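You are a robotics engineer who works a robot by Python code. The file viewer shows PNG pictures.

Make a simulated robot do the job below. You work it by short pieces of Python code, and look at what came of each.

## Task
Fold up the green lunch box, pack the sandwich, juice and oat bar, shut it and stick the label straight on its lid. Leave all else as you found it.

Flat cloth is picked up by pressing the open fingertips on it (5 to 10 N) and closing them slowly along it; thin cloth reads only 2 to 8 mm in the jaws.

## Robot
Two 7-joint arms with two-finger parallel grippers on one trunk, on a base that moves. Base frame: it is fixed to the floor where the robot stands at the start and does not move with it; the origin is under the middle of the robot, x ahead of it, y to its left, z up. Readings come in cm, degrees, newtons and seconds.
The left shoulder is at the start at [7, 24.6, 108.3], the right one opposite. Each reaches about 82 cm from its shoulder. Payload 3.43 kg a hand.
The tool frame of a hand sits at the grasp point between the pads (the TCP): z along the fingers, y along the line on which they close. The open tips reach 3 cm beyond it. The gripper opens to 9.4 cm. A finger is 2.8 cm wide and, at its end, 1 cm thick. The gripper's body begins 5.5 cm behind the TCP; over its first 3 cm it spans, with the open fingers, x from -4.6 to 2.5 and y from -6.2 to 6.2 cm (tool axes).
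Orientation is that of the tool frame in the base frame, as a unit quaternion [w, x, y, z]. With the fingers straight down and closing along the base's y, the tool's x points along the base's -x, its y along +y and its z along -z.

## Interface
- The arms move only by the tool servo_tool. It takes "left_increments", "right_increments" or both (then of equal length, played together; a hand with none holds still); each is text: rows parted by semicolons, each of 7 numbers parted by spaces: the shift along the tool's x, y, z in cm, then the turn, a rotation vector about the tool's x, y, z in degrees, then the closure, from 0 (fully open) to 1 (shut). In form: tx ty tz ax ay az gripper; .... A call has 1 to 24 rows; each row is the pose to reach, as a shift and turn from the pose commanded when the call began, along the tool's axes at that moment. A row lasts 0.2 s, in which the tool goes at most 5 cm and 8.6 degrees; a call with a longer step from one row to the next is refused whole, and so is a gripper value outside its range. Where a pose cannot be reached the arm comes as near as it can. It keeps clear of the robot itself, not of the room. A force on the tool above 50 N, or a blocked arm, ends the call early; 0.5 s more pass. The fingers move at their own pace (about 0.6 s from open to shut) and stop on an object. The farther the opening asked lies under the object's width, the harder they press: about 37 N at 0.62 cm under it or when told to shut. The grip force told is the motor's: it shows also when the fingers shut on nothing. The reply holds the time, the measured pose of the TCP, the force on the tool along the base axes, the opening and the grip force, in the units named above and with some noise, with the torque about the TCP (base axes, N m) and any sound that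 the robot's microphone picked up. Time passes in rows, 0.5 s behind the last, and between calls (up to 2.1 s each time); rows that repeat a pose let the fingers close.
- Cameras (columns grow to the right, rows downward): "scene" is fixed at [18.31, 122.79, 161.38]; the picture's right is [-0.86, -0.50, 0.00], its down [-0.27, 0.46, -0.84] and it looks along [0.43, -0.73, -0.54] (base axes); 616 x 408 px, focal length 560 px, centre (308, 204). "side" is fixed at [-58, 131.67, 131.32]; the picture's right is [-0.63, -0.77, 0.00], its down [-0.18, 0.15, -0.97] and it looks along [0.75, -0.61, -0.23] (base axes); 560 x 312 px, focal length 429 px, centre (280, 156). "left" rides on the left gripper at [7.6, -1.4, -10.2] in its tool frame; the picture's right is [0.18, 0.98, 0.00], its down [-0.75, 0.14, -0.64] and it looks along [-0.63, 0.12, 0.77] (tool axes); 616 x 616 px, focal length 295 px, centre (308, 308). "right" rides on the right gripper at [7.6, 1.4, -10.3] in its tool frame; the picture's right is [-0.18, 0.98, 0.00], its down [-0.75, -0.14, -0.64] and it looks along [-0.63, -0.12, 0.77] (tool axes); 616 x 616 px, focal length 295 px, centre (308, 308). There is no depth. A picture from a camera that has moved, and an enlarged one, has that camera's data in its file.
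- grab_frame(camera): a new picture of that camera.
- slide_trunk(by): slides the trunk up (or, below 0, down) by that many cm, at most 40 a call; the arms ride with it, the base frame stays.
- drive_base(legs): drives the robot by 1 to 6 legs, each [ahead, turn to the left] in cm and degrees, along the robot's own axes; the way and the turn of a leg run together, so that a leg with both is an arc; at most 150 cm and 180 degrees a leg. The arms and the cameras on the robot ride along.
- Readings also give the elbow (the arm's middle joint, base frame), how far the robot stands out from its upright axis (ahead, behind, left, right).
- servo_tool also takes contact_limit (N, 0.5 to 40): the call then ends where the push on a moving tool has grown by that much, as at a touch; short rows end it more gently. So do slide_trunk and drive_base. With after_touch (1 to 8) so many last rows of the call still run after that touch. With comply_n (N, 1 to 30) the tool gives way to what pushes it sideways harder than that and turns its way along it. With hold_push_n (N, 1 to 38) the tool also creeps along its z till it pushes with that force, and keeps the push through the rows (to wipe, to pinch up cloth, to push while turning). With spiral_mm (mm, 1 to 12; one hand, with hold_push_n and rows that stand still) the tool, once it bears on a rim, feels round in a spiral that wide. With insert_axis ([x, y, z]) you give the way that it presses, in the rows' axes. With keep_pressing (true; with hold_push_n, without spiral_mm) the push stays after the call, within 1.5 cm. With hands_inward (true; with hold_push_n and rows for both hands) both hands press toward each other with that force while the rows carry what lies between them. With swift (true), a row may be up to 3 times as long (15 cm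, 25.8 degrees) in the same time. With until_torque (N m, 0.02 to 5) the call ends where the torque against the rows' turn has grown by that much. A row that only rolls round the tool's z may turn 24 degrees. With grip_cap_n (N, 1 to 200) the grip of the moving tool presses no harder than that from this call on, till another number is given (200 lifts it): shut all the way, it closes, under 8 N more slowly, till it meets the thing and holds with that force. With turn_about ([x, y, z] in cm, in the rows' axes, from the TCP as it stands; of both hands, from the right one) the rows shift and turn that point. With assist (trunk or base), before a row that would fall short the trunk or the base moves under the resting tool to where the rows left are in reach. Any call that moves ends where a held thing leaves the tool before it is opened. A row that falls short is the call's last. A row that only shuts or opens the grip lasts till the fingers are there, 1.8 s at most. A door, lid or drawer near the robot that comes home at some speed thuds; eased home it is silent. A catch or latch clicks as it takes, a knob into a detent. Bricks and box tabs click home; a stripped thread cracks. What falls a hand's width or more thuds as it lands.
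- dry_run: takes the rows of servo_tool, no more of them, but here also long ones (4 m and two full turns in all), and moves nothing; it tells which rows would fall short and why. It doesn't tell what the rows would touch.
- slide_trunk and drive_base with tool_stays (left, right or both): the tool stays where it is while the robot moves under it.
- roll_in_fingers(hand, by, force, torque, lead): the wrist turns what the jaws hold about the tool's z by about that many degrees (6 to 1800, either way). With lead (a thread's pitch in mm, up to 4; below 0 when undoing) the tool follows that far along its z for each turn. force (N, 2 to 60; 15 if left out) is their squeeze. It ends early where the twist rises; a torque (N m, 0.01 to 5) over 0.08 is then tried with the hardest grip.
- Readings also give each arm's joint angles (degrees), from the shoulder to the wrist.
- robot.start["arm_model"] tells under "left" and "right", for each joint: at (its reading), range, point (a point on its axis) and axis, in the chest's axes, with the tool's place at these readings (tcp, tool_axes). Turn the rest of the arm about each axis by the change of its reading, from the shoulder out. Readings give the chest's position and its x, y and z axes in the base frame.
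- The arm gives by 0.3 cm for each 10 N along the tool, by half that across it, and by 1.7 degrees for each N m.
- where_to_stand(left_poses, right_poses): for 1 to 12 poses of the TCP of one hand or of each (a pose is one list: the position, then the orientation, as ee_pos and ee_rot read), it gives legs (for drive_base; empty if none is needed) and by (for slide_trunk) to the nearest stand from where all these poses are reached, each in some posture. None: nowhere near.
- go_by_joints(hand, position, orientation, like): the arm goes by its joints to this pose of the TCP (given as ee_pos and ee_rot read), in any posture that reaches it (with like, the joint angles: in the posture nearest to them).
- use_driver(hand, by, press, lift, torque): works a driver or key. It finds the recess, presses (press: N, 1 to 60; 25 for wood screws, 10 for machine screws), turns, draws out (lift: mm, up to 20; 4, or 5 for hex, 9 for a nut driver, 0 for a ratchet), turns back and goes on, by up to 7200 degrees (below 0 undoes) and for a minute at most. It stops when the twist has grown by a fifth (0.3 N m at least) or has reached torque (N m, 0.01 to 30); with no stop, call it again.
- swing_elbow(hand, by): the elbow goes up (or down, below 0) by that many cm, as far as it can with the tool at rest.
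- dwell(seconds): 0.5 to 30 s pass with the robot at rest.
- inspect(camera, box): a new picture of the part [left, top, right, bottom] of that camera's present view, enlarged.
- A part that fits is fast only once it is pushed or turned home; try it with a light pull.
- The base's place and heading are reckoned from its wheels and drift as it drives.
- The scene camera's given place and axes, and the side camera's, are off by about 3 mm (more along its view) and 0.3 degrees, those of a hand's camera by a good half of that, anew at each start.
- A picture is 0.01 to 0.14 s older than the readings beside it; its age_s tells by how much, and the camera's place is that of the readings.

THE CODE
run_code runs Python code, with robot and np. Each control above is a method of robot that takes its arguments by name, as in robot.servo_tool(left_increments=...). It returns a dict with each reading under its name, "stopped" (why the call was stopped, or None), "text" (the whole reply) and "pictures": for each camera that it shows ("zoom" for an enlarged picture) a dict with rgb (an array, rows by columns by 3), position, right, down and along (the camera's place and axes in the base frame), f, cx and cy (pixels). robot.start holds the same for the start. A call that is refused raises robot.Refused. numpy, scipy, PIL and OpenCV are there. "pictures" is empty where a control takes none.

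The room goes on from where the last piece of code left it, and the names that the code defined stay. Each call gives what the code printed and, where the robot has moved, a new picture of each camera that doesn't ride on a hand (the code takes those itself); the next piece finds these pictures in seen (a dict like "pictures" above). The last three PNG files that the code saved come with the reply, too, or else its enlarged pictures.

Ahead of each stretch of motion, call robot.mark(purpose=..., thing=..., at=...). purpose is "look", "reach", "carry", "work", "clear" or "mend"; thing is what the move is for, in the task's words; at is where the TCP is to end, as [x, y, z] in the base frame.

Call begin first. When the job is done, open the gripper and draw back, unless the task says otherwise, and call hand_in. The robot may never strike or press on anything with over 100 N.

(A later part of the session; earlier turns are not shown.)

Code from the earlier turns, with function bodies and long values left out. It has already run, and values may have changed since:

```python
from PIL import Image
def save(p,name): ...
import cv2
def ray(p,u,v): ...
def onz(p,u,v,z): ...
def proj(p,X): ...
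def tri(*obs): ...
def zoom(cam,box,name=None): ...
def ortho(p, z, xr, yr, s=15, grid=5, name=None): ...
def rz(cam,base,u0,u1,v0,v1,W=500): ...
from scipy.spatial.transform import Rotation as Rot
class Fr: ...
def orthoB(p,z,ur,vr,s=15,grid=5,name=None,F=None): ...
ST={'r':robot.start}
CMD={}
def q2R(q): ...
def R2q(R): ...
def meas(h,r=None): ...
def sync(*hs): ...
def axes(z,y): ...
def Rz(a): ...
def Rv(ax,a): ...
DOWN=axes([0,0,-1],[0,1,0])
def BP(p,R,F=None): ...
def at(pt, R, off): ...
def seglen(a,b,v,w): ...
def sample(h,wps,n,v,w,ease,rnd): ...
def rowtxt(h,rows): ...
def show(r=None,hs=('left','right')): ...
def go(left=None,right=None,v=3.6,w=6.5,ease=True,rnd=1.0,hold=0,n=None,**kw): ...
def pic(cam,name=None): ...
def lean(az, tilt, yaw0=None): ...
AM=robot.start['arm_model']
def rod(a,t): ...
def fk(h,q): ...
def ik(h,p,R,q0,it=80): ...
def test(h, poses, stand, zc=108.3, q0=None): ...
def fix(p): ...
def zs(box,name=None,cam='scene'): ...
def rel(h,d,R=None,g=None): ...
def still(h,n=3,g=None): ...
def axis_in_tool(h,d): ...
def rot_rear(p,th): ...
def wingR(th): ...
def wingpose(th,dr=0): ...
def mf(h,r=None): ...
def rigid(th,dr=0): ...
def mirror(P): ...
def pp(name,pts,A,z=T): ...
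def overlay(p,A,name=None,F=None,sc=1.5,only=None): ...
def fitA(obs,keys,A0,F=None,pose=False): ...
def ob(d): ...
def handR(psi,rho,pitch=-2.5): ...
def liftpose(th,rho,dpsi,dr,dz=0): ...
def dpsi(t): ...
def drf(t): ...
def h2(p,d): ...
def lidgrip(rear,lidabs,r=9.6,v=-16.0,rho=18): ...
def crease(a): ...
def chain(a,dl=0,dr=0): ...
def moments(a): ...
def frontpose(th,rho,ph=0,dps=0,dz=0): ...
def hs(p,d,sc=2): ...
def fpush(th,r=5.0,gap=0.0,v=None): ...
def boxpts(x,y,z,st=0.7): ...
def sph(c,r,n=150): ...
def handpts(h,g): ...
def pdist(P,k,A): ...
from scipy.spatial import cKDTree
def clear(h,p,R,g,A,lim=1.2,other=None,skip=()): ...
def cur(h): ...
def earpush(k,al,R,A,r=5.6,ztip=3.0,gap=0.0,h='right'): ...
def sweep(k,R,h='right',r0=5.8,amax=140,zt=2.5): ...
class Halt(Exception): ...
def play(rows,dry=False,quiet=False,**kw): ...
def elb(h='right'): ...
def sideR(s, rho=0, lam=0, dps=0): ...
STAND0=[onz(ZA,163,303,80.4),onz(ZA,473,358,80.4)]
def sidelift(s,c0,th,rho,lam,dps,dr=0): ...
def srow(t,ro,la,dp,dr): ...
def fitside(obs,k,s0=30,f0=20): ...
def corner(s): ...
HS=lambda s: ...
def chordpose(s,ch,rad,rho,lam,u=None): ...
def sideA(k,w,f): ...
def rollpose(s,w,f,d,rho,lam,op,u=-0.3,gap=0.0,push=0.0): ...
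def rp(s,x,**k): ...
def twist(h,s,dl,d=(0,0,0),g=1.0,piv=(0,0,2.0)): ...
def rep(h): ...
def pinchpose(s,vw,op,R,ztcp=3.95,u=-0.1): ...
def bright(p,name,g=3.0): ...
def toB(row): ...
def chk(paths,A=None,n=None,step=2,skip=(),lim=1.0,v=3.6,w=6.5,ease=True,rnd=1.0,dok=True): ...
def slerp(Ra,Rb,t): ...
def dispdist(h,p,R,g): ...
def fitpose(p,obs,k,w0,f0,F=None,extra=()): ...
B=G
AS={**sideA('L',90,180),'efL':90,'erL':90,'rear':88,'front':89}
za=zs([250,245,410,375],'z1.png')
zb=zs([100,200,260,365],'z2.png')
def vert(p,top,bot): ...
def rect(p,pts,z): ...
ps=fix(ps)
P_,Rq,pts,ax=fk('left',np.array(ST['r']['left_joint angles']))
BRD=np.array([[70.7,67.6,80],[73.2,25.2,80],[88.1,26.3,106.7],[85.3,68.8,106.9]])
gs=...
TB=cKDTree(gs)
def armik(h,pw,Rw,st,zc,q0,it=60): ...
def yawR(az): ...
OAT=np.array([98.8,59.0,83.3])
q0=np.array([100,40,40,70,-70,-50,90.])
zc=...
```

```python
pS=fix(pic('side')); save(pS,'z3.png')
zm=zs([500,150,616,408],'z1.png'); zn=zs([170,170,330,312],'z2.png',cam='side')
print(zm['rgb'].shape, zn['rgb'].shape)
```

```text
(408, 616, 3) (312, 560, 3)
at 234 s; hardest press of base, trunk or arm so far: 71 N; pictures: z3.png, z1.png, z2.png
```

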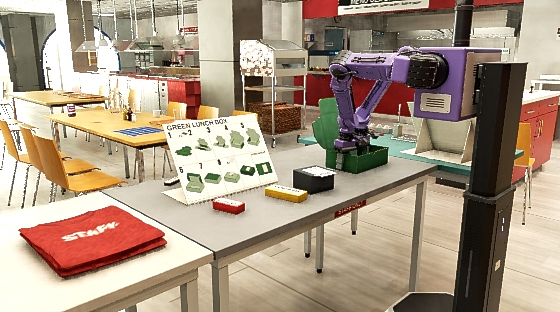

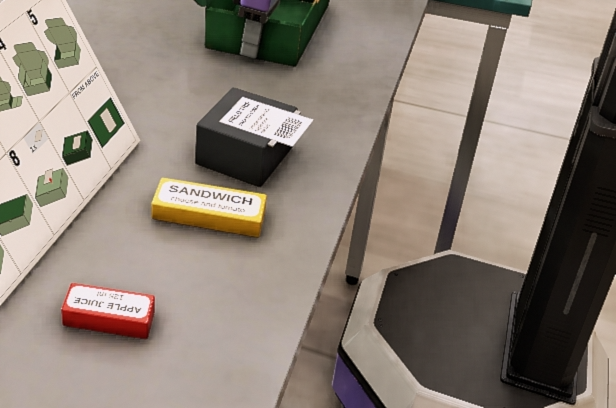

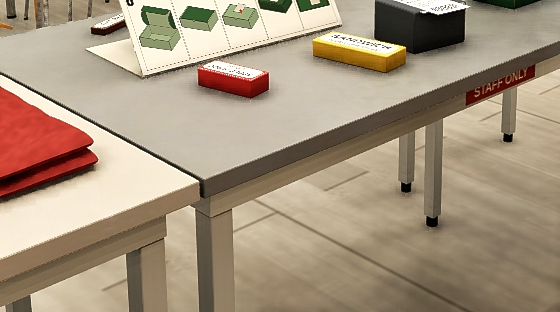

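```python
print('table corner',onz(zn,203,180,80),onz(zn,560,48,80),'cream corner',onz(zn,199,183,80))
RB=Fr(20.24,-19.34,5.1)
def drawbox(p,lo,hi,im,col=(255,0,0),F=RB):
    import itertools
    C=np.array([[ (lo,hi)[i][0],(lo,hi)[j][1],(lo,hi)[k][2]-80] for i,j,k in itertools.product((0,1),repeat=3)]); U=proj(p,F.W(C))*2
    for a in range(8):
        for b in range(a):
            if bin(a^b).count('1')==1: cv2.line(im,tuple(int(x) for x in U[a]),tuple(int(x) for x in U[b]),col,1,cv2.LINE_AA)
for p,nm in((pS,'o1.png'),(ps,'o2.png')):
    im=cv2.resize(np.asarray(p['rgb']).astype(np.uint8),None,fx=2,fy=2,interpolation=cv2.INTER_CUBIC)
    drawbox(p,(-24,-7,28),(-10,7,85),im); drawbox(p,(-11,-15,107),(13,15,134),im,(0,255,0)); Image.fromarray(im).save(nm)
```

```text
table corner [34.23 78.63 80.  ] [39.24  4.27 80.  ] cream corner [33.84 79.42 80.  ]
at 234 s; hardest press of base, trunk or arm so far: 71 N; pictures: o1.png, o2.png
```

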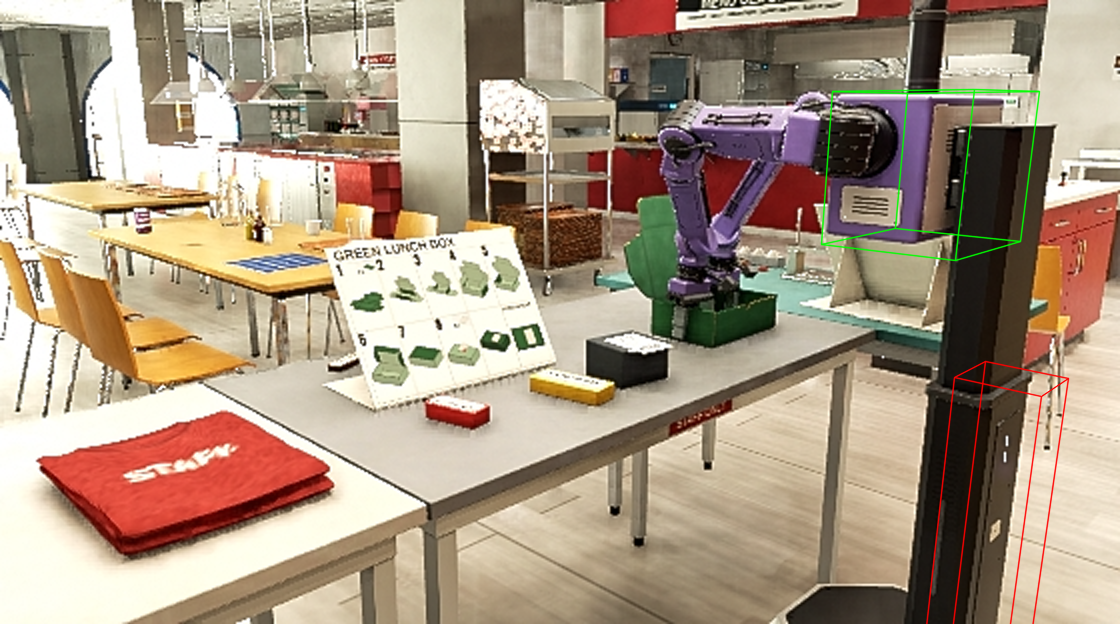

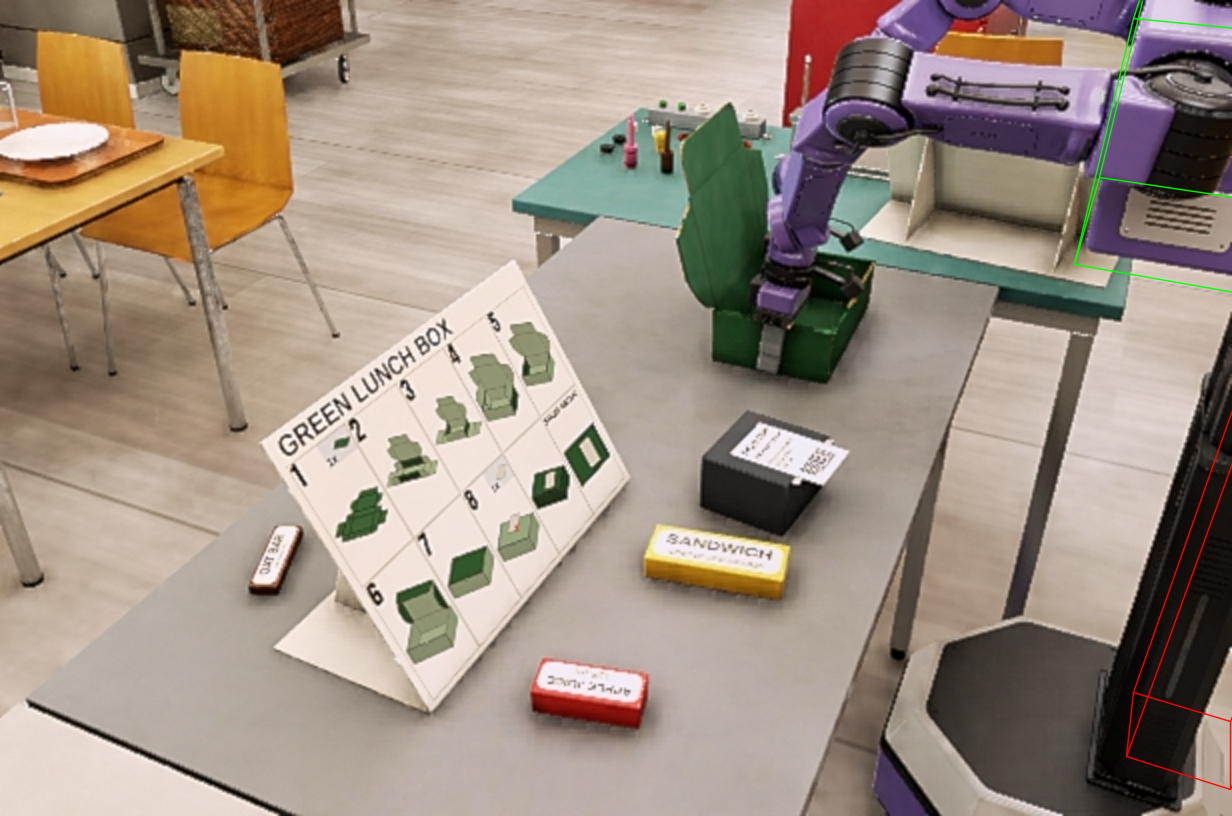

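```python
def ik2(h,p,R,q0,qn=None,wz=0.0,it=80,up=np.array([0,0,1.])):
    m=AM[h]; q=np.array(q0,float); lim=m['lim']; mid=lim.mean(1); hw=(lim[:,1]-lim[:,0])/2; Rm=R.as_matrix()
    for k in range(it):
        P,Rq,pts,ax=fk(h,q)
        e=np.r_[p-P,20*Rot.from_matrix(Rm@Rq.T).as_rotvec()]
        J=np.vstack([np.cross(ax,P-pts).T,20*ax.T]); Ji=J.T@np.linalg.inv(J@J.T+0.3*np.eye(6))
        x=(q-mid)/hw; g=-0.1*x**9
        ge=np.zeros(7); ge[:3]=np.cross(ax[:3],pts[3]-pts[:3])@up; g=(g+wz*ge)*(k<it-12)
        dq=Ji@e+(np.eye(7)-np.linalg.pinv(J)@J)@g
        dq*=min(1,0.3/max(1e-9,np.abs(dq).max())); q=np.clip(q+np.degrees(dq),lim[:,0],lim[:,1])
    P,Rq,pts,ax=fk(h,q)
    return q,np.linalg.norm(p-P),np.degrees(Rot.from_matrix(Rm@Rq.T).magnitude()),pts
def armik2(h,pw,Rw,st,zc,q0,wz=0.02,it=60):
    C_=Rz(st[2]); o=np.array([st[0],st[1],zc]); q,e,a,pts=ik2(h,C_.inv().apply(np.array(pw,float)-o),C_.inv()*Rw,q0,wz=wz,it=it)
    W=C_.apply(pts)+o; lim=AM[h]['lim']; mg=np.minimum(q-lim[:,0],lim[:,1]-q)
    seg=np.concatenate([np.linspace(W[1],W[3],10),np.linspace(W[3],W[4],5),np.linspace(W[4],W[5],14)])
    return q,e,a,W,mg.min(),TB.query(seg)[0].min()
for st in [(31,30,-45),(31,38,-45),(30.5,44,-45),(33,34,-30)]:
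  for az,rho in [(-62,0),(-62,20),(-62,-20),(-62,35)]:
    Rw=Rz(az)*DOWN*Rv([0,1,0],-rho)
    q,e,a,W,mg,cl=armik2('left',OAT,Rw,st,125.5,q0)
    print(st,rho,'e %.1f %.1f mg %.0f board %.1f'%(e,a,mg,cl),'q',q.round(),'sh',W[1].round(),'el',W[3].round(),W[4].round(),'wr',W[5].round())
```

```text
(31, 30, -45) 0 e 0.0 0.0 mg 53 board 6.0 q [ 52.  94.  80.  73. -55. -54. -32.] sh [ 53.  42. 126.] el [ 74.  63. 125.] [ 83.  63. 118.] wr [ 99.  59. 102.]
(31, 30, -45) 20 e 0.0 0.0 mg 49 board 4.4 q [ 34.  98.  87.  73. -13. -38. -76.] sh [ 53.  42. 126.] el [ 73.  64. 126.] [ 82.  66. 119.] wr [ 96.  65. 101.]
(31, 30, -45) -20 e 0.0 0.0 mg 62 board 10.0 q [108.  57. -15.  67. -18. -50. -37.] sh [ 53.  42. 126.] el [ 82.  49. 128.] [ 90.  51. 120.] wr [102.  53. 101.]
(31, 30, -45) 35 e 0.0 0.0 mg 50 board 2.3 q [  52.   97.   64.   69.   24.  -44. -107.] sh [ 53.  42. 126.] el [ 73.  64. 125.] [ 81.  67. 117.] wr [94. 69. 99.]
(31, 38, -45) 0 e 0.0 0.0 mg 56 board 6.0 q [ 95.  91.  44.  80. -66. -58. -16.] sh [ 53.  50. 126.] el [ 75.  70. 124.] [ 84.  68. 117.] wr [ 99.  59. 102.]
(31, 38, -45) 20 e 0.0 0.0 mg 51 board 4.6 q [ 39.  96.  91.  82. -38. -32. -53.] sh [ 53.  50. 126.] el [ 74.  71. 126.] [ 82.  71. 118.] wr [ 96.  65. 101.]
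(31, 38, -45) -20 e 0.0 0.0 mg 63 board 10.4 q [107.  47. -12.  71. -15. -50. -30.] sh [ 53.  50. 126.] el [ 82.  52. 128.] [ 90.  53. 121.] wr [102.  53. 101.]
(31, 38, -45) 35 e 0.0 0.0 mg 50 board 3.0 q [ 48.  97.  75.  80.   9. -30. -99.] sh [ 53.  50. 126.] el [ 73.  72. 125.] [ 81.  72. 117.] wr [94. 69. 99.]
(30.5, 44, -45) 0 e 0.0 0.0 mg 55 board 9.5 q [115.  48. -16.  81.  -0. -31. -52.] sh [ 53.  56. 126.] el [ 81.  59. 131.] [ 89.  59. 123.] wr [ 99.  59. 102.]
(30.5, 44, -45) 20 e 0.0 0.0 mg 54 board 4.3 q [ 72.  93.  65.  85. -57. -35. -32.] sh [ 53.  56. 126.] el [ 74.  76. 124.] [ 82.  74. 117.] wr [ 96.  65. 101.]
(30.5, 44, -45) -20 e 0.0 0.0 mg 64 board 10.3 q [104.  41.  -9.  69. -11. -53. -25.] sh [ 53.  56. 126.] el [ 82.  55. 128.] [ 90.  54. 120.] wr [102.  53. 101.]
(30.5, 44, -45) 35 e 0.0 0.0 mg 53 board 4.1 q [ 63.  94.  66.  85. -11. -23. -83.] sh [ 53.  56. 126.] el [ 73.  77. 124.] [ 81.  76. 116.] wr [94. 69. 99.]
(33, 34, -30) 0 e 0.0 0.0 mg 61 board 8.9 q [109.  39.  -9.  75.   3. -35. -58.] sh [ 51.  52. 126.] el [ 80.  57. 130.] [ 88.  58. 122.] wr [ 99.  59. 102.]
(33, 34, -30) 20 e 0.0 0.0 mg 57 board 6.4 q [113.  51.  -8.  78.  32. -30. -98.] sh [ 51.  52. 126.] el [ 78.  63. 130.] [ 85.  64. 121.] wr [ 96.  65. 101.]
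(33, 34, -30) -20 e 0.0 0.0 mg 55 board 9.5 q [100.  32.  -5.  64. -12. -55. -29.] sh [ 51.  52. 126.] el [ 80.  53. 127.] [ 89.  53. 120.] wr [102.  53. 101.]
(33, 34, -30) 35 e 0.0 0.0 mg 52 board 3.8 q [ 110.   62.   -3.   76.   51.  -37. -120.] sh [ 51.  52. 126.] el [ 76.  67. 127.] [ 83.  69. 119.] wr [94. 69. 99.]
at 234 s; hardest press of base, trunk or arm so far: 71 N; pictures: none, as the robot has not moved
```

```python
print(STAND0 if 'STAND0' in globals() else None)
za=zs([420,50,580,156],'z1.png'); zb=zs([390,90,490,175],'z2.png',cam='side')
p0=robot.start['pictures']['scene']; im=np.asarray(p0['rgb']).astype(np.uint8)[20:156,400:600]; Image.fromarray(cv2.resize(im,None,fx=4,fy=4,interpolation=cv2.INTER_CUBIC)).save('z3.png')
```

```text
[array([ 72.16, -50.81,  80.4 ]), array([ 30.63, -54.96,  80.4 ])]
at 234 s; hardest press of base, trunk or arm so far: 71 N; pictures: z1.png, z2.png, z3.png
```

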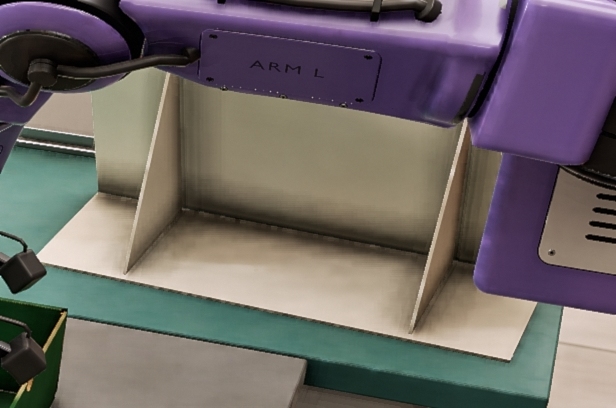

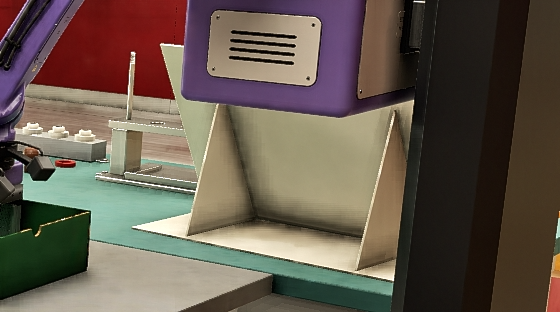

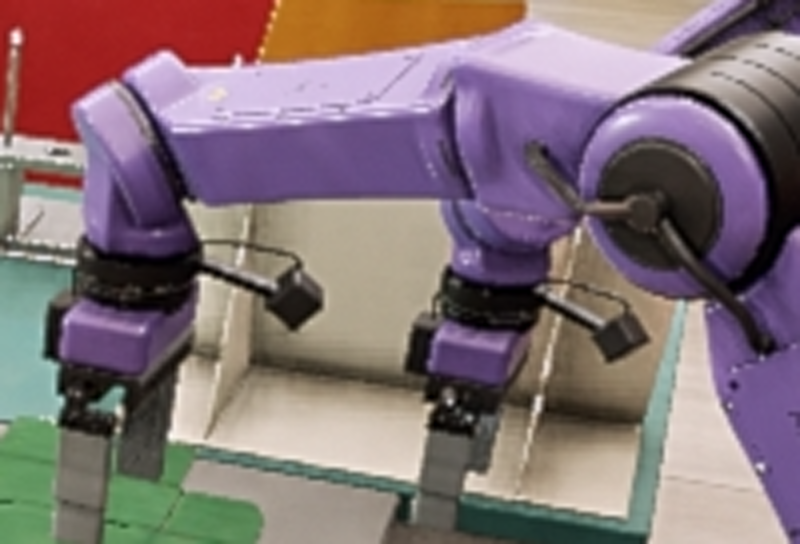

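```python
for n,a,b in [('far gusset foot',(124,273),(187,237)),('near gusset foot',(411,332),(357,270)),('near gusset top',(467,117),(396,107)),('far gusset back',(182,208),(255,218)),('plate far corner',(37,263),(131,227))]:
    X,e=tri((za,*a),(zb,*b)); print(n,X.round(1),np.round(e,2),onz(za,*a,80.4).round(1))
print('near corner',onz(za,511,360,80.4).round(1),'far back corner',onz(za,98,192,80.4).round(1),'near gusset back',onz(za,455,260,80.4).round(1))
for z in (100,103,106.7): print(z,onz(zb,160,45,z).round(1))
o,d=ray(zb,160,45)
for x in (72,74,76): print(x,(o+d*(x-o[0])/d[0]).round(1))
o,d=ray(zb,222,104); print('far gusset top',(o+d*(65.5-o[0])/d[0]).round(1))
print('grey table corner',onz(za,306,359,80).round(1),onz(za,68,316,80).round(1),'teal edge',onz(za,551,381,80).round(1))
```

```text
far gusset foot [ 66.5 -60.8  79.9] [0.04 0.04] [ 66.2 -59.6  80.4]
near gusset foot [ 40.9 -60.6  80.2] [0.04 0.04] [ 40.9 -60.1  80.4]
near gusset top [ 40.1 -63.  100.2] [1.49 1.49] [  47.3 -117.5   80.4]
far gusset back [ 66.2 -77.7  80.3] [0.07 0.07] [ 66.2 -77.4  80.4]
plate far corner [ 73.7 -57.6  80.5] [0.07 0.07] [ 73.8 -57.7  80.4]
near corner [ 32.4 -58.7  80.4] far back corner [ 74.5 -77.2  80.4] near gusset back [ 40.7 -77.8  80.4]
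100 [ 108.6 -112.9  100. ]
103 [ 92.7 -89.5 103. ]
106.7 [ 73.  -60.6 106.7]
72 [ 72.  -59.2 106.9]
74 [ 74.  -62.1 106.5]
76 [ 76.  -65.  106.1]
far gusset top [ 65.5 -65.5  98.7]
grey table corner [ 47.5 -51.1  80. ] [ 67.8 -49.1  80. ] teal edge [ 28.9 -57.2  80. ]
at 234 s; hardest press of base, trunk or arm so far: 71 N; pictures: none, as the robot has not moved
```

```python
def STW(): r=ST['r']; return tuple(r['robot x, y, heading']), r['chest position'][2]
BRD2=np.array([[74.5,-77.2,80],[32.6,-78.2,80],[32.4,-63.3,106.7],[74.2,-62.3,106.7]])
def plane_pts(Q): return np.array([(1-a)*((1-b)*Q[0]+b*Q[1])+a*((1-b)*Q[3]+b*Q[2]) for a in np.linspace(0,1,16) for b in np.linspace(0,1,30)])
TB2=cKDTree(plane_pts(BRD2))
def ikpath(h,wps,n=None,st=None,zc=None,q0=None,trees=(),step=2,v=3.6,w=6.5,rows=None):
    st_,zc_=STW(); st=st or st_; zc=zc or zc_
    q=np.array(ST['r'][h+'_joint angles'] if q0 is None else q0,float)
    if rows is None:
        n=n or int(np.ceil(sample(h,wps,None,v,w,True,1.0))); rows=sample(h,wps,n,v,w,True,1.0)
    for i,(p,R,g) in enumerate(rows):
        C_=Rz(st[2]); o=np.array([st[0],st[1],zc]); q,e,a,pts=ik2(h,C_.inv().apply(p-o),C_.inv()*R,q,it=16 if len(rows)>8 else 40)
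        W=C_.apply(pts)+o; lim=AM[h]['lim']; mg=np.minimum(q-lim[:,0],lim[:,1]-q)
        seg=np.concatenate([np.linspace(W[1],W[3],10),np.linspace(W[3],W[4],5),np.linspace(W[4],W[5],14)]); H=np.concatenate([R.apply(x)+p for x in handpts(h,g).values()])
        if i%step==0 or i==len(rows)-1: print(i,p.round(1),'e%.1f/%.1f mg%.0f(j%d)'%(e,a,mg.min(),mg.argmin()+1),'q',q.round(),'el',W[3].round(),'arm/hand',[('%.1f/%.1f'%(t.query(seg)[0].min(),t.query(H)[0].min())) for t in trees])
    return q
RG=Rz(1.4)*Rv([1,0,0],-29)*DOWN; dG=RG.apply([0,0,1]); print(dG)
pg=np.array([59,-62.7,106.7])+dG*0.0; ppg=pg-dG*7
pr0,Rr0=meas('right')
Rw=[(pr0+[0,0,10.5],Rr0,0),(np.array([66,-38,104]),slerp(Rr0,RG,0.4),0.2),(ppg+[1,4,1],slerp(Rr0,RG,0.95),0.35),(ppg,RG,0.35)]
ikpath('right',Rw+[(pg,RG,0.35),(pg+[-1.45,5.8,0],Rz(4.4)*RG,1)],trees=[TB2])
```

```text
[ 0.01 -0.48 -0.87]
0 [ 73.3 -24.2  85.6] e0.0/0.0 mg9(j2) q [110. -14.   9.  79.   0. -35.  30.] el [ 56. -33. 132.] arm/hand ['27.6/32.2']
2 [ 73.2 -24.3  91.2] e0.0/0.0 mg11(j2) q [119. -12.  13.  85.  -2. -38.  33.] el [ 55. -34. 137.] arm/hand ['27.6/32.2']
4 [ 71.5 -27.5  96.2] e0.0/0.0 mg14(j2) q [130.  -9.  14.  96.  -4. -40.  36.] el [ 53. -36. 141.] arm/hand ['27.6/28.9']
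6 [ 68.4 -33.4 100.6] e0.0/0.0 mg17(j2) q [142.  -6.  11. 109.  -7. -40.  37.] el [ 49. -38. 146.] arm/hand ['27.6/23.5']
8 [ 65.4 -39.9 105.1] e0.0/0.0 mg17(j1) q [153.  -3.   6. 120. -11. -43.  37.] el [ 45. -40. 150.] arm/hand ['27.6/17.6']
10 [ 62.8 -47.1 109.2] e0.0/0.0 mg7(j1) q [163.  -2.  -1. 127. -16. -47.  36.] el [ 40. -41. 152.] arm/hand ['27.6/10.4']
12 [ 60.4 -54.  112.8] e0.5/0.9 mg0(j1) q [170.  -3. -11. 132. -20. -48.  31.] el [ 37. -41. 153.] arm/hand ['27.6/6.3']
14 [ 59.  -59.9 111.1] e0.0/0.0 mg4(j1) q [166.  -4. -22. 133. -27. -38.  24.] el [ 39. -41. 153.] arm/hand ['24.2/3.6']
16 [ 58.6 -60.9 107.2] e0.0/0.0 mg10(j4) q [158.  -6. -24. 134. -31. -27.  24.] el [ 42. -40. 151.] arm/hand ['20.4/1.2']
18 [ 57.6 -56.9 106.7] e0.0/0.0 mg5(j4) q [160. -10. -17. 139. -31. -25.  27.] el [ 41. -38. 151.] arm/hand ['22.4/4.0']
at 234 s; hardest press of base, trunk or arm so far: 71 N; pictures: none, as the robot has not moved
```

```python
RG=Rz(1.0)*handR(90,55,0); dG=RG.apply([0,0,1]); print(RG.as_matrix().round(2))
pg=np.array([66.3,-61.9,86.5]); ppg=pg-dG*6.5
gus=np.array([[66.3,-60+(-17.7*a)+(-4.7*b),80.4+19.3*b] for a in np.linspace(0,1,15) for b in np.linspace(0,1,15) if a+b<=1]); TG=cKDTree(gus)
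Rw=[(pr0+[0,0,10.5],Rr0,0),(np.array([69,-38,96]),slerp(Rr0,RG,0.45),0.2),(ppg+[0,4,3.5],slerp(Rr0,RG,0.92),0.45),(ppg,RG,0.45)]
ikpath('right',Rw+[(pg,RG,0.45),(pg+[-1.7,6.5,0],Rz(4.4)*RG,1)],trees=[TB2,TG])
n=chk({'right':Rw},step=2,dok=False)
```

```text
[[ 0.01 -1.   -0.01]
 [-0.57 -0.02  0.82]
 [-0.82 -0.   -0.57]]
0 [ 73.3 -24.2  85.6] e0.0/0.0 mg9(j2) q [110. -14.   9.  79.   0. -35.  30.] el [ 56. -33. 132.] arm/hand ['27.6/32.2', '40.4/30.7']
2 [ 73.2 -24.3  91. ] e0.0/0.0 mg11(j2) q [119. -12.  13.  85.  -2. -38.  33.] el [ 55. -34. 136.] arm/hand ['27.6/32.2', '41.8/31.5']
4 [ 72.5 -26.5  94.1] e0.0/0.0 mg19(j2) q [126.  -4.  15.  95.  -8. -32.  26.] el [ 54. -38. 140.] arm/hand ['27.6/29.0', '39.6/30.3']
6 [ 71.2 -30.9  94.9] e0.0/0.0 mg32(j2) q [129.   9.  14. 107. -19. -19.   9.] el [ 54. -45. 141.] arm/hand ['27.6/22.7', '33.2/25.6']
8 [ 69.7 -35.7  95.6] e0.0/0.0 mg30(j4) q [132.  29.  13. 114. -31. -15. -10.] el [ 51. -55. 140.] arm/hand ['21.1/15.4', '26.3/20.2']
10 [ 68.5 -42.7  95.6] e0.0/0.0 mg30(j4) q [134.  60.  12. 114. -39. -28. -32.] el [ 44. -67. 134.] arm/hand ['11.5/5.7', '17.6/11.2']
12 [ 67.6 -51.3  94.8] e0.0/0.0 mg37(j1) q [133.  83.  17. 103. -30. -52. -58.] el [ 37. -71. 126.] arm/hand ['2.8/0.4', '9.8/2.8']
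14 [ 66.8 -59.6  94.1] e0.0/0.0 mg48(j1) q [122.  82.  21.  84.  -3. -74. -87.] el [ 38. -71. 126.] arm/hand ['9.8/0.1', '11.4/0.2']
16 [ 66.4 -65.5  91.1] e0.0/0.0 mg56(j4) q [  96.   69.   28.   58.   28.  -96. -107.] el [ 44. -69. 124.] arm/hand ['13.9/0.3', '14.8/1.3']
18 [ 66.2 -62.7  87.5] e0.0/0.0 mg55(j4) q [  87.   64.   31.   57.   33.  -93. -114.] el [ 46. -67. 122.] arm/hand ['9.8/0.3', '10.5/0.1']
20 [ 65.2 -57.6  86.5] e0.0/0.0 mg54(j7) q [  91.   64.   29.   68.   26.  -82. -118.] el [ 45. -67. 123.] arm/hand ['4.9/0.2', '5.7/0.1']
21 [ 64.6 -55.4  86.5] e0.0/0.0 mg54(j7) q [  94.   65.   28.   73.   23.  -78. -118.] el [ 45. -67. 124.] arm/hand ['2.8/0.3', '3.9/0.2']
0 r [ 2.3 -5.2  5.5] g0.00 fing-erR 0.9, fing-tR 0.5, fing-iR 0.5, hands 4.9 
2 r [ 2.3 -5.3 10.9] g0.00 fing-tR 0.9, fing-iR 0.9, hands 4.7 
4 r [ 1.4 -7.5 14.1] g0.03 hands 7.0 
6 r [ -0.5 -11.7  14.9] g0.10 hands 11.3 
8 r [ -2.5 -16.3  15.6] g0.17 hands 16.8 
10 r [ -4.4 -22.8  15.6] g0.24 hands 23.8 
12 r [ -6.1 -30.6  14.9] g0.32 hands 32.2 
14 r [ -7.7 -37.7  14.2] g0.39 hands 40.0 
16 r [ -8.8 -43.4  12.9] g0.45 hands 46.2 
18 r [ -9.3 -47.2  10.2] g0.45 hands 50.2
at 234 s; hardest press of base, trunk or arm so far: 71 N; pictures: none, as the robot has not moved
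```

```python
for RG in (Rz(1.0)*handR(90,-52,0),Rz(1.0)*handR(-90,45,0)):
    dG=RG.apply([0,0,1]); print(RG.as_matrix().round(2))
    pg=np.array([66.3,-61.9,86.8]); ppg=pg-dG*6.5
    Rw=[(pr0+[0,0,10.5],Rr0,0),(np.array([69,-38,95]),slerp(Rr0,RG,0.45),0.2),(ppg+[0,4,2.0],slerp(Rr0,RG,0.92),0.45),(ppg,RG,0.45)]
    ikpath('right',Rw+[(pg,RG,0.45),(pg+[-1.7,6.5,0],Rz(4.4)*RG,1)],trees=[TB2,TG])
    n=chk({'right':Rw},step=3,dok=False)
```

```text
[[ 0.01 -1.    0.01]
 [-0.62 -0.02 -0.79]
 [ 0.79  0.   -0.62]]
0 [ 73.3 -24.2  85.5] e0.0/0.0 mg9(j2) q [109. -14.   9.  79.   0. -35.  30.] el [ 56. -33. 132.] arm/hand ['27.6/32.2', '40.4/30.7']
2 [ 73.2 -24.3  90.9] e0.0/0.0 mg11(j2) q [118. -12.  13.  85.  -2. -38.  33.] el [ 55. -34. 136.] arm/hand ['27.6/32.3', '41.8/31.5']
4 [ 72.6 -26.4  94. ] e0.0/0.0 mg15(j2) q [123.  -8.  15.  88.  -5. -45.  32.] el [ 54. -36. 139.] arm/hand ['27.6/30.1', '41.8/30.1']
6 [ 71.2 -30.7  94.4] e0.0/0.0 mg18(j2) q [124.  -5.  14.  91. -10. -52.  26.] el [ 55. -38. 139.] arm/hand ['27.6/26.6', '40.0/26.2']
8 [ 69.8 -35.5  94.8] e0.0/0.0 mg20(j2) q [124.  -3.  13.  94. -16. -59.  20.] el [ 55. -39. 139.] arm/hand ['27.6/23.0', '38.0/22.1']
10 [ 68.5 -40.4  94.6] e0.0/0.0 mg21(j2) q [124.  -2.  10.  97. -24. -62.  13.] el [ 55. -39. 139.] arm/hand ['27.6/19.7', '35.3/17.7']
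12 [ 67.6 -45.5  93.9] e0.0/0.0 mg21(j2) q [123.  -2.   7. 100. -34. -63.   7.] el [ 55. -40. 139.] arm/hand ['27.6/16.2', '32.1/13.4']
14 [ 66.7 -50.4  93.2] e0.0/0.0 mg21(j2) q [121.  -2.   3. 103. -45. -62.   3.] el [ 56. -40. 138.] arm/hand ['25.4/12.2', '28.6/9.0']
16 [ 66.2 -55.8  91.2] e0.0/0.0 mg22(j2) q [116.  -1.  -3. 104. -59. -58.   2.] el [ 57. -40. 135.] arm/hand ['21.5/8.0', '23.8/4.1']
18 [ 66.1 -60.1  87.8] e0.0/0.0 mg25(j2) q [109.   2.  -7. 100. -67. -55.   3.] el [ 58. -42. 132.] arm/hand ['18.1/5.7', '19.0/2.4']
20 [ 65.2 -57.6  86.8] e0.0/0.0 mg22(j2) q [108.  -1.  -5. 102. -69. -55.   7.] el [ 58. -40. 131.] arm/hand ['20.5/8.3', '21.3/0.6']
21 [ 64.6 -55.4  86.8] e0.0/0.0 mg20(j2) q [108.  -3.  -3. 104. -69. -57.   9.] el [ 58. -39. 132.] arm/hand ['22.5/10.1', '23.4/2.9']
0 r [ 2.3 -5.2  5.6] g0.00 fing-erR 0.9, fing-tR 0.5, fing-iR 0.5, hands 4.9 
3 r [ 1.9 -6.2 13.3] g0.01 hands 5.1 
6 r [ -0.8 -12.4  14.4] g0.11 hands 9.5 
9 r [ -3.8 -19.6  14.8] g0.22 hands 13.3 
12 r [ -6.  -26.7  13.7] g0.34 hands 15.4 
15 r [ -7.7 -32.8  12.6] g0.44 hands 18.5 
17 r [ -8.3 -36.8  10.8] g0.45 hands 21.5 
[[-0.01  1.    0.01]
 [ 0.71  0.02 -0.71]
 [-0.71  0.   -0.71]]
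0 [ 73.3 -24.2  85.6] e0.0/0.0 mg9(j2) q [109. -14.   9.  79.   0. -35.  30.] el [ 56. -33. 132.] arm/hand ['27.6/32.2', '40.4/30.7']
2 [ 73.2 -24.3  90.9] e0.0/0.0 mg11(j2) q [118. -12.  13.  85.  -2. -38.  33.] el [ 55. -34. 136.] arm/hand ['27.6/32.3', '41.8/31.5']
4 [ 72.6 -26.2  93.9] e0.0/0.0 mg11(j2) q [126. -12.  12.  93.  -3. -36.  40.] el [ 53. -35. 140.] arm/hand ['27.6/30.5', '41.7/30.3']
6 [ 71.4 -30.2  94.3] e0.0/0.0 mg7(j2) q [130. -16.   8. 101.  -6. -29.  52.] el [ 52. -33. 141.] arm/hand ['27.6/27.0', '39.4/26.6']
8 [ 70.1 -34.5  94.7] e0.0/0.0 mg2(j2) q [134. -21.   4. 108.  -9. -24.  67.] el [ 50. -31. 142.] arm/hand ['27.6/23.3', '37.2/22.4']
10 [ 68.8 -39.2  94.8] e0.2/1.2 mg0(j2) q [134. -23.   0. 113. -19. -21.  89.] el [ 50. -30. 142.] arm/hand ['27.6/19.9', '34.5/18.1']
12 [ 67.9 -44.1  94.4] e0.1/0.8 mg0(j2) q [131. -23.  -4. 114. -34. -23. 117.] el [ 50. -30. 141.] arm/hand ['27.6/16.8', '31.6/13.8']
14 [ 67.  -48.8  93.9] e0.0/0.0 mg0(j2) q [127. -23.  -8. 114. -41. -27. 137.] el [ 52. -30. 139.] arm/hand ['25.0/14.3', '28.7/9.9']
16 [ 66.3 -53.6  93. ] e0.0/0.0 mg2(j2) q [121. -21. -13. 111. -42. -30. 150.] el [ 53. -32. 137.] arm/hand ['21.7/11.2', '25.0/6.1']
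18 [ 66.3 -58.9  89.7] e0.0/0.0 mg6(j2) q [111. -17. -21. 105. -42. -28. 155.] el [ 56. -33. 133.] arm/hand ['17.3/8.7', '19.4/2.6']
20 [ 65.7 -59.5  87. ] e0.0/0.0 mg3(j2) q [104. -20. -25. 103. -42. -23. 156.] el [ 56. -32. 130.] arm/hand ['17.5/9.5', '18.3/1.4']
22 [ 64.6 -55.4  86.8] e0.4/0.9 mg0(j2) q [107. -23. -19. 106. -49. -26. 166.] el [ 55. -30. 131.] arm/hand ['21.2/13.1', '22.0/2.9']
0 r [ 2.3 -5.2  5.6] g0.00 fing-erR 0.9, fing-tR 0.5, fing-iR 0.5, hands 4.9 
3 r [ 2.  -6.1 13.2] g0.01 hands 4.9 
6 r [ -0.5 -11.8  14.4] g0.10 hands 9.0 
9 r [ -3.4 -18.4  14.9] g0.20 hands 13.0 
12 r [ -5.5 -25.4  14.3] g0.32 hands 16.6 
15 r [ -7.4 -31.5  13.6] g0.42 hands 19.7 
18 r [ -8.4 -37.4  11.4] g0.45 hands 23.8
at 234 s; hardest press of base, trunk or arm so far: 71 N; pictures: none, as the robot has not moved
```

```python
RG=Rz(1.0)*handR(90,-56,0); dG=RG.apply([0,0,1]); pg=np.array([66.3,-61.9,86.8]); ppg=pg-dG*7.0
sync('right'); pr0,Rr0=meas('right')
Rw=[(pr0+[0,0,11.5],Rr0,0),(np.array([69,-38,96]),slerp(Rr0,RG,0.45),0.2),(ppg+[0,4,3.0],slerp(Rr0,RG,0.92),0.45),(ppg+[0,0,0.8],RG,0.45)]
Rl=sideR(1,4.5,-3.0,0); pl1=np.array([-0.45,12.72,3.9])
n=18
rowsR=sample('right',Rw,n,3.6,6.5,True,1.0); rowsL=sample('left',[(*BP(pl1,Rl),1)],3,3.6,6.5,False,1.0); rowsL+= [rowsL[-1]]*(n-3)
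robot.mark(purpose='mend',thing='cream stand that the arm had shifted',at=list(ppg))
r=play({'left':rowsL,'right':rowsR}); rep('left'); sync('right'); print(meas('right')[0])
pr=pic('right','r.png')
```

```text
L box [-0.49 12.82  3.85] z [ 0.09  0.04 -1.  ] y [0.   1.   0.04] F [ 0.25 -0.43  1.1 ] open 1.47 gf 14.9 err [-0.04  0.1  -0.05] q [ 98.  10.  40.  87. -70. -50.  88.]
R box [ -8.26 -36.27  10.41] z [-0.08 -0.83 -0.56] y [-1.    0.09  0.01] F [-0.41 -0.05  0.1 ] open 5.22 gf 0.0 err [ 0.01 -0.11 -1.1 ] q [111. -10.  -8. 102. -54. -56.  -1.]
open 1.47 gf 14.9 M [-0.64, 0.01, -0.04] F [ 0.25 -0.43  1.1 ] lean 2.2 []
[ 66.22 -56.21  90.41]
at 238 s; hardest press of base, trunk or arm so far: 71 N; pictures: scene, side, r.png
```

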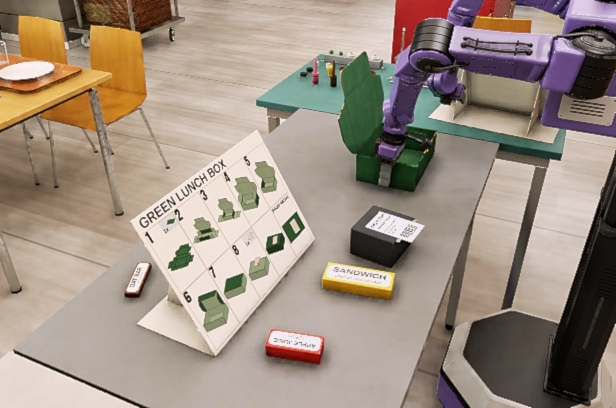

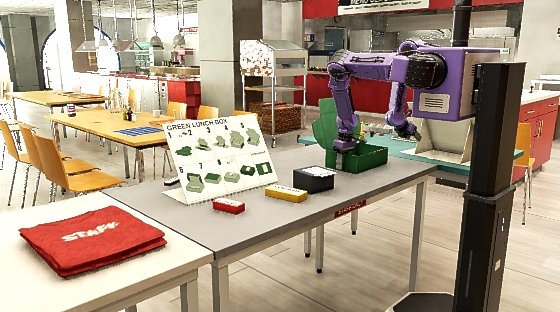

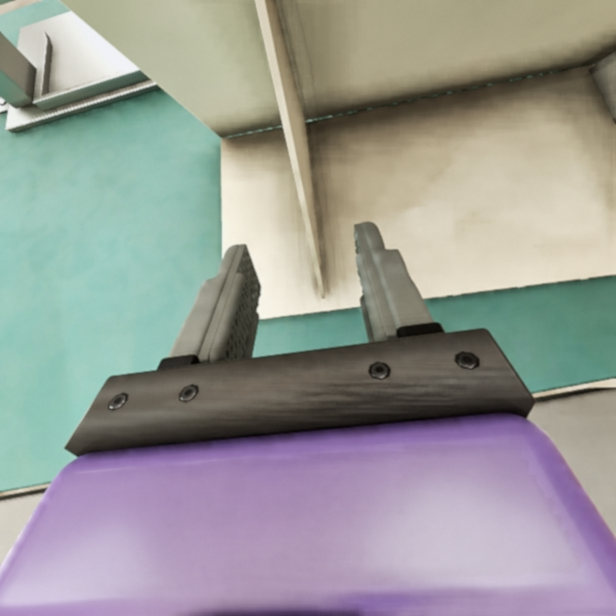

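```python
gf_=onz(pr,323,297,80.4); print('foot',gf_.round(2),'back corner',onz(pr,221,137,80.4).round(2),'gusset back',onz(pr,303,121,80.4).round(2))
o,d=ray(pr,264,0); print('edge pt',[(o+d*(y-o[1])/d[1]).round(1) for y in (-62,-63,-64,-65)])
e1=onz(pr,262,317,80.4); e2=onz(pr,612,276,80.4); print(e1.round(2),e2.round(2),np.degrees(np.arctan2(*(e1-e2)[1::-1])))
now=np.array([[73.8,-57.7],[32.4,-58.7]]); was=np.array([x[:2] for x in STAND0])
da=np.degrees(np.arctan2(*(was[0]-was[1])[::-1])-np.arctan2(*(now[0]-now[1])[::-1])); print(da)
def mv(p): q=Rz(da).apply(np.r_[p[:2]-now.mean(0),0]); return np.r_[q[:2]+was.mean(0),p[2]]
print(mv(pg)-pg)
```

```text
foot [ 65.94 -59.34  80.4 ] back corner [ 74.26 -77.17  80.4 ] gusset back [ 66.04 -77.13  80.4 ]
edge pt [array([ 65.6, -62. ,  97.4]), array([ 65.7, -63. ,  96.9]), array([ 65.8, -64. ,  96.4]), array([ 65.9, -65. ,  95.9])]
[ 70.93 -58.34  80.4 ] [ 45.79 -58.16  80.4 ] -0.3935228347021028
4.324999711451867
[-1.46  6.32  0.  ]
at 238 s; hardest press of base, trunk or arm so far: 71 N; pictures: none, as the robot has not moved
```

```python
RG=Rz(0.3)*handR(90,-56,0); pg=np.array([66.0,-62.0,86.5])
robot.mark(purpose='mend',thing='cream stand: draw back to its first place',at=list(pg+[-1.5,6.4,0]))
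r=go(right=[(pg,RG,0.72)],n=4,quiet=True)
r=play({'right':still('right',2,1.0)},grip_cap_n=200); rep('right')
r=go(right=[(pg+[-1.5,6.45,0],Rz(5.0)*RG,1.0)],n=10,contact_limit=30); rep('right')
za=zs([420,50,580,156],'z1.png'); pr=pic('right','r.png')
```

```text
R box [ -9.18 -41.99   6.67] z [-0.09 -0.82 -0.56] y [-0.99  0.11 -0.  ] F [-0.72  0.79  0.6 ] open 0.66 gf 37.4 err [-0.05  0.02  0.17] q [103.  -5. -14.  96. -61. -50.   0.]
  >> left_mean force: [-0.01, 0.63, 2.45]
  >> right_mean force: [-0.07, -0.27, 0.08]
open 0.66 gf 37.4 M [-0.14, 0.02, -0.14] F [-0.1  -0.26  0.08] lean -55.4 []
R box [-10.01 -35.44   6.63] z [-0.01 -0.83 -0.56] y [-1.    0.02 -0.  ] F [ 0.29 -1.04  2.2 ] open 0.66 gf 36.9 err [-0.11 -0.02  0.13] q [105. -11.  -7. 102. -64. -54.   9.]
open 0.66 gf 36.9 M [0.27, 0.1, 0.11] F [ 0.29 -1.04  2.2 ] lean -55.7 []
at 243 s; hardest press of base, trunk or arm so far: 71 N; pictures: scene, side, z1.png, r.png
```

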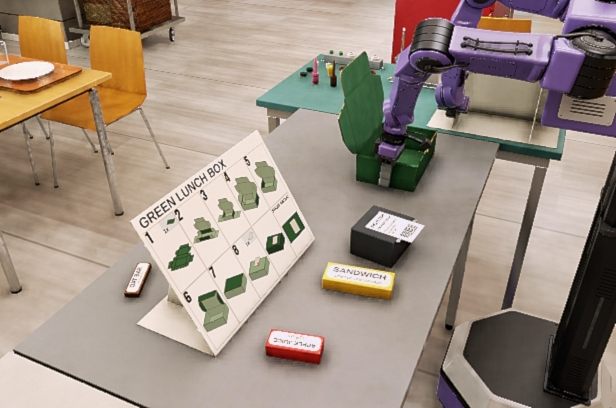

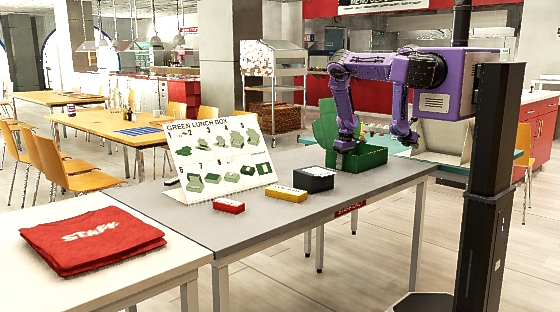

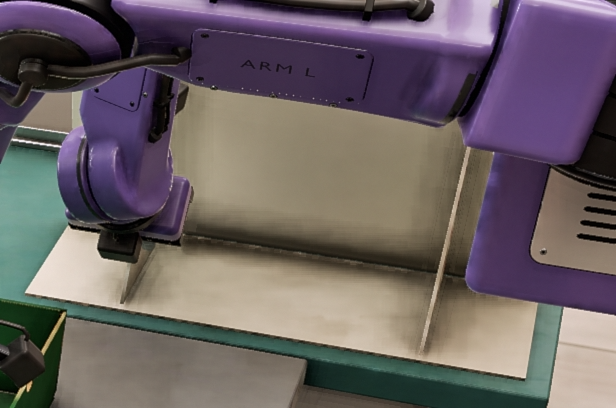

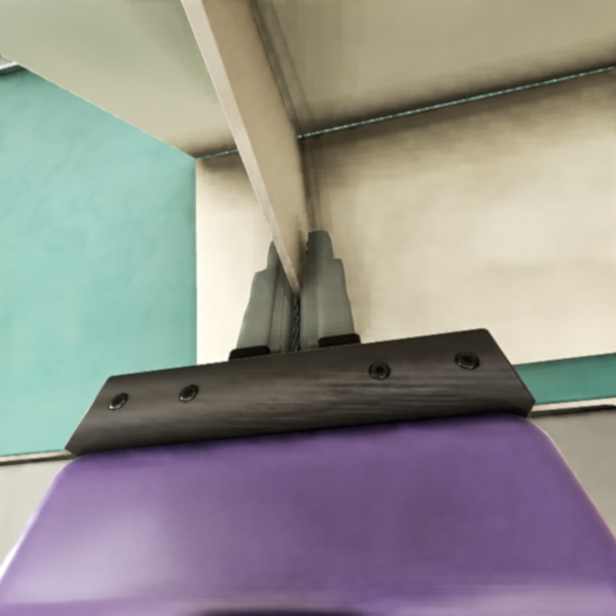

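```python
print(onz(za,25,293,80.4).round(1),onz(za,526,380,80.4).round(1),STAND0)
Q=np.array([mv(x) for x in BRD2]); TB2=cKDTree(plane_pts(Q))
B2=Fr(67,-5,-40)
prk,Rrk=CMD['right']; dG=Rrk.apply([0,0,1])
RP=Rz(5)*DOWN*Rv([0,1,0],-15)
PARK=np.array([50,-30,99.0])
Rw=[(prk,Rrk,0.6),(prk-dG*6+[0,0.5,0],Rrk,0.6),(np.array([58,-38,96]),slerp(Rrk,RP,0.45),0.5),(PARK,RP,0.5)]
ikpath('right',Rw,trees=[TB2])
p,R,g=cur('left'); Lw=[(Fr(B.x+(B2.x-B.x)*t,B.y+(B2.y-B.y)*t,B.a+(B2.a-B.a)*t).W(p),Rz(B.a+(B2.a-B.a)*t)*R,1) for t in (0.33,0.66,1)]
ikpath('left',Lw,trees=[TB])
```

```text
[ 72.4 -50.9  80.4] [ 30.6 -55.5  80.4] [array([ 72.16, -50.81,  80.4 ]), array([ 30.63, -54.96,  80.4 ])]
0 [ 64.4 -54.6  87.1] e0.0/0.0 mg13(j2) q [106. -10.  -5. 103. -62. -57.   9.] el [ 57. -36. 131.] arm/hand ['18.3/6.2']
2 [ 63.9 -50.6  89.5] e0.0/0.0 mg13(j2) q [112. -10.   2. 106. -58. -64.  11.] el [ 56. -36. 133.] arm/hand ['21.3/8.4']
4 [ 62.6 -47.2  91.3] e0.0/0.0 mg16(j2) q [118.  -7.   8. 110. -54. -66.  17.] el [ 56. -37. 136.] arm/hand ['23.2/10.4']
6 [ 60.9 -43.9  93. ] e0.0/0.0 mg19(j2) q [124.  -4.  14. 114. -50. -64.  25.] el [ 55. -38. 139.] arm/hand ['24.9/12.7']
8 [ 59.1 -40.3  94.9] e0.0/0.0 mg22(j2) q [130.  -1.  18. 120. -47. -59.  34.] el [ 53. -40. 142.] arm/hand ['24.9/15.3']
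10 [ 57.2 -37.2  96.3] e0.0/0.0 mg18(j4) q [136.   1.  21. 126. -47. -52.  45.] el [ 51. -41. 144.] arm/hand ['24.9/16.4']
12 [ 55.2 -35.2  97. ] e0.0/0.0 mg11(j4) q [142.   1.  22. 133. -52. -40.  57.] el [ 49. -41. 146.] arm/hand ['24.9/17.2']
14 [ 53.4 -33.4  97.7] e0.0/0.0 mg5(j4) q [148.  -3.  23. 139. -59. -27.  72.] el [ 47. -39. 148.] arm/hand ['24.9/18.3']
16 [ 51.8 -31.8  98.3] e0.9/1.0 mg0(j4) q [156. -13.  25. 144. -69.  -9.  91.] el [ 42. -34. 150.] arm/hand ['24.9/19.6']
18 [ 50.5 -30.5  98.8] e6.3/7.7 mg0(j2) q [168. -23.  31. 144. -56.   8.  88.] el [ 36. -30. 150.] arm/hand ['24.9/20.8']
19 [ 50. -30.  99.] e8.1/9.6 mg0(j1) q [170. -23.  34. 144. -41.  10.  78.] el [ 35. -30. 151.] arm/hand ['24.9/21.3']
0 [69.1 -5.4 83.9] e0.0/0.0 mg35(j2) q [ 97.  12.  41.  86. -70. -52.  81.] el [ 53.  13. 127.] arm/hand ['34.7/25.8']
2 [70.9 -1.8 83.9] e0.0/0.0 mg41(j2) q [ 95.  18.  43.  84. -71. -52.  63.] el [ 52.  15. 126.] arm/hand ['31.3/22.2']
4 [72.9  1.8 83.9] e0.0/0.0 mg46(j2) q [ 93.  23.  46.  81. -70. -53.  41.] el [ 52.  18. 125.] arm/hand ['27.5/17.9']
6 [74.3  4.2 83.9] e0.0/0.0 mg50(j2) q [ 90.  27.  49.  77. -69. -54.  22.] el [ 51.  19. 124.] arm/hand ['24.6/15.1']
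7 [74.8  5.  83.9] e0.0/0.0 mg50(j2) q [ 90.  27.  50.  75. -68. -54.  16.] el [ 51.  19. 123.] arm/hand ['23.5/14.2']
at 243 s; hardest press of base, trunk or arm so far: 71 N; pictures: none, as the robot has not moved
```

```python
RB=Fr(20.24,-19.34,5.1); PARK=RB.W([32.5,-20,12]); RP=Rz(5)*DOWN
Rw=[(prk-dG*6+[0,0.5,0],Rrk,0.55),(np.array([59,-42,92]),slerp(Rrk,RP,0.4),0.5),(PARK,RP,0.5)]
q=ikpath('right',Rw,trees=[TB2],step=4)
robot.mark(purpose='clear',thing='cream stand',at=list(PARK))
r=play({'right':still('right',2,0.6)},quiet=True)
robot.mark(purpose='carry',thing='green lunch box: slide nearer the food',at=list(Lw[-1][0]))
r=go(left=Lw,right=Rw); Bprev=B; B=B2; show()
zz=zs([320,60,460,240]); overlay(zz,{**AS,'lid':-13},'o2.png',sc=1.3); pl=pic('left'); overlay(pl,{**AS,'lid':-13},'o1.png')
```

```text
0 [ 64.3 -53.6  87.7] e0.0/0.0 mg12(j2) q [108. -11.  -4. 104. -61. -59.   9.] el [ 57. -35. 131.] arm/hand ['19.2/6.8']
4 [ 62.1 -47.   90.7] e0.0/0.0 mg17(j2) q [117.  -6.   9. 108. -51. -66.  18.] el [ 56. -37. 136.] arm/hand ['23.1/10.8']
8 [ 58.7 -41.6  92. ] e0.0/0.0 mg24(j2) q [124.   1.  15. 115. -44. -58.  34.] el [ 55. -41. 139.] arm/hand ['24.4/14.6']
12 [ 56.4 -38.9  92. ] e0.0/0.0 mg19(j4) q [131.   6.  14. 125. -48. -37.  49.] el [ 53. -43. 142.] arm/hand ['22.6/14.4']
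16 [ 54.7 -36.8  92. ] e0.0/0.0 mg11(j4) q [136.  -1.   9. 133. -56. -10.  65.] el [ 52. -40. 144.] arm/hand ['21.4/15.4']
17 [ 54.4 -36.4  92. ] e0.0/0.0 mg9(j4) q [137.  -5.   8. 135. -57.  -3.  67.] el [ 51. -39. 144.] arm/hand ['21.2/15.2']
L box [ 7.13 23.73  3.98] z [ 0.09 -0.03 -1.  ] y [0.71 0.7  0.04] F [ 0.07 -0.31  1.4 ] open 1.47 gf 14.1 err [-0.04  0.11  0.08] q [ 91.  28.  49.  76. -67. -53.  16.]
R box [-18.02 -15.28  11.86] z [ 0.01 -0.   -1.  ] y [ 0.03  1.   -0.  ] F [0.22 0.18 0.3 ] open 4.72 gf 0.2 err [-0.23 -0.05 -0.14] q [137.  -6.   8. 136. -39.  -1.  49.]
L box [-0.56 12.77  3.98] z [ 0.09  0.04 -1.  ] y [-0.01  1.    0.04] F [ 0.27 -0.17  1.4 ] open 1.47 gf 14.1 err [-0.11  0.05  0.08] q [ 91.  28.  49.  76. -67. -53.  16.]
R box [ 10.39 -32.34  11.86] z [ 0.01  0.   -1.  ] y [-0.71  0.71 -0.  ] F [0.02 0.28 0.3 ] open 4.72 gf 0.2 err [-0.12 -0.2  -0.14] q [137.  -6.   8. 136. -39.  -1.  49.]
at 248 s; hardest press of base, trunk or arm so far: 71 N; pictures: scene, side, o2.png, o1.png
```

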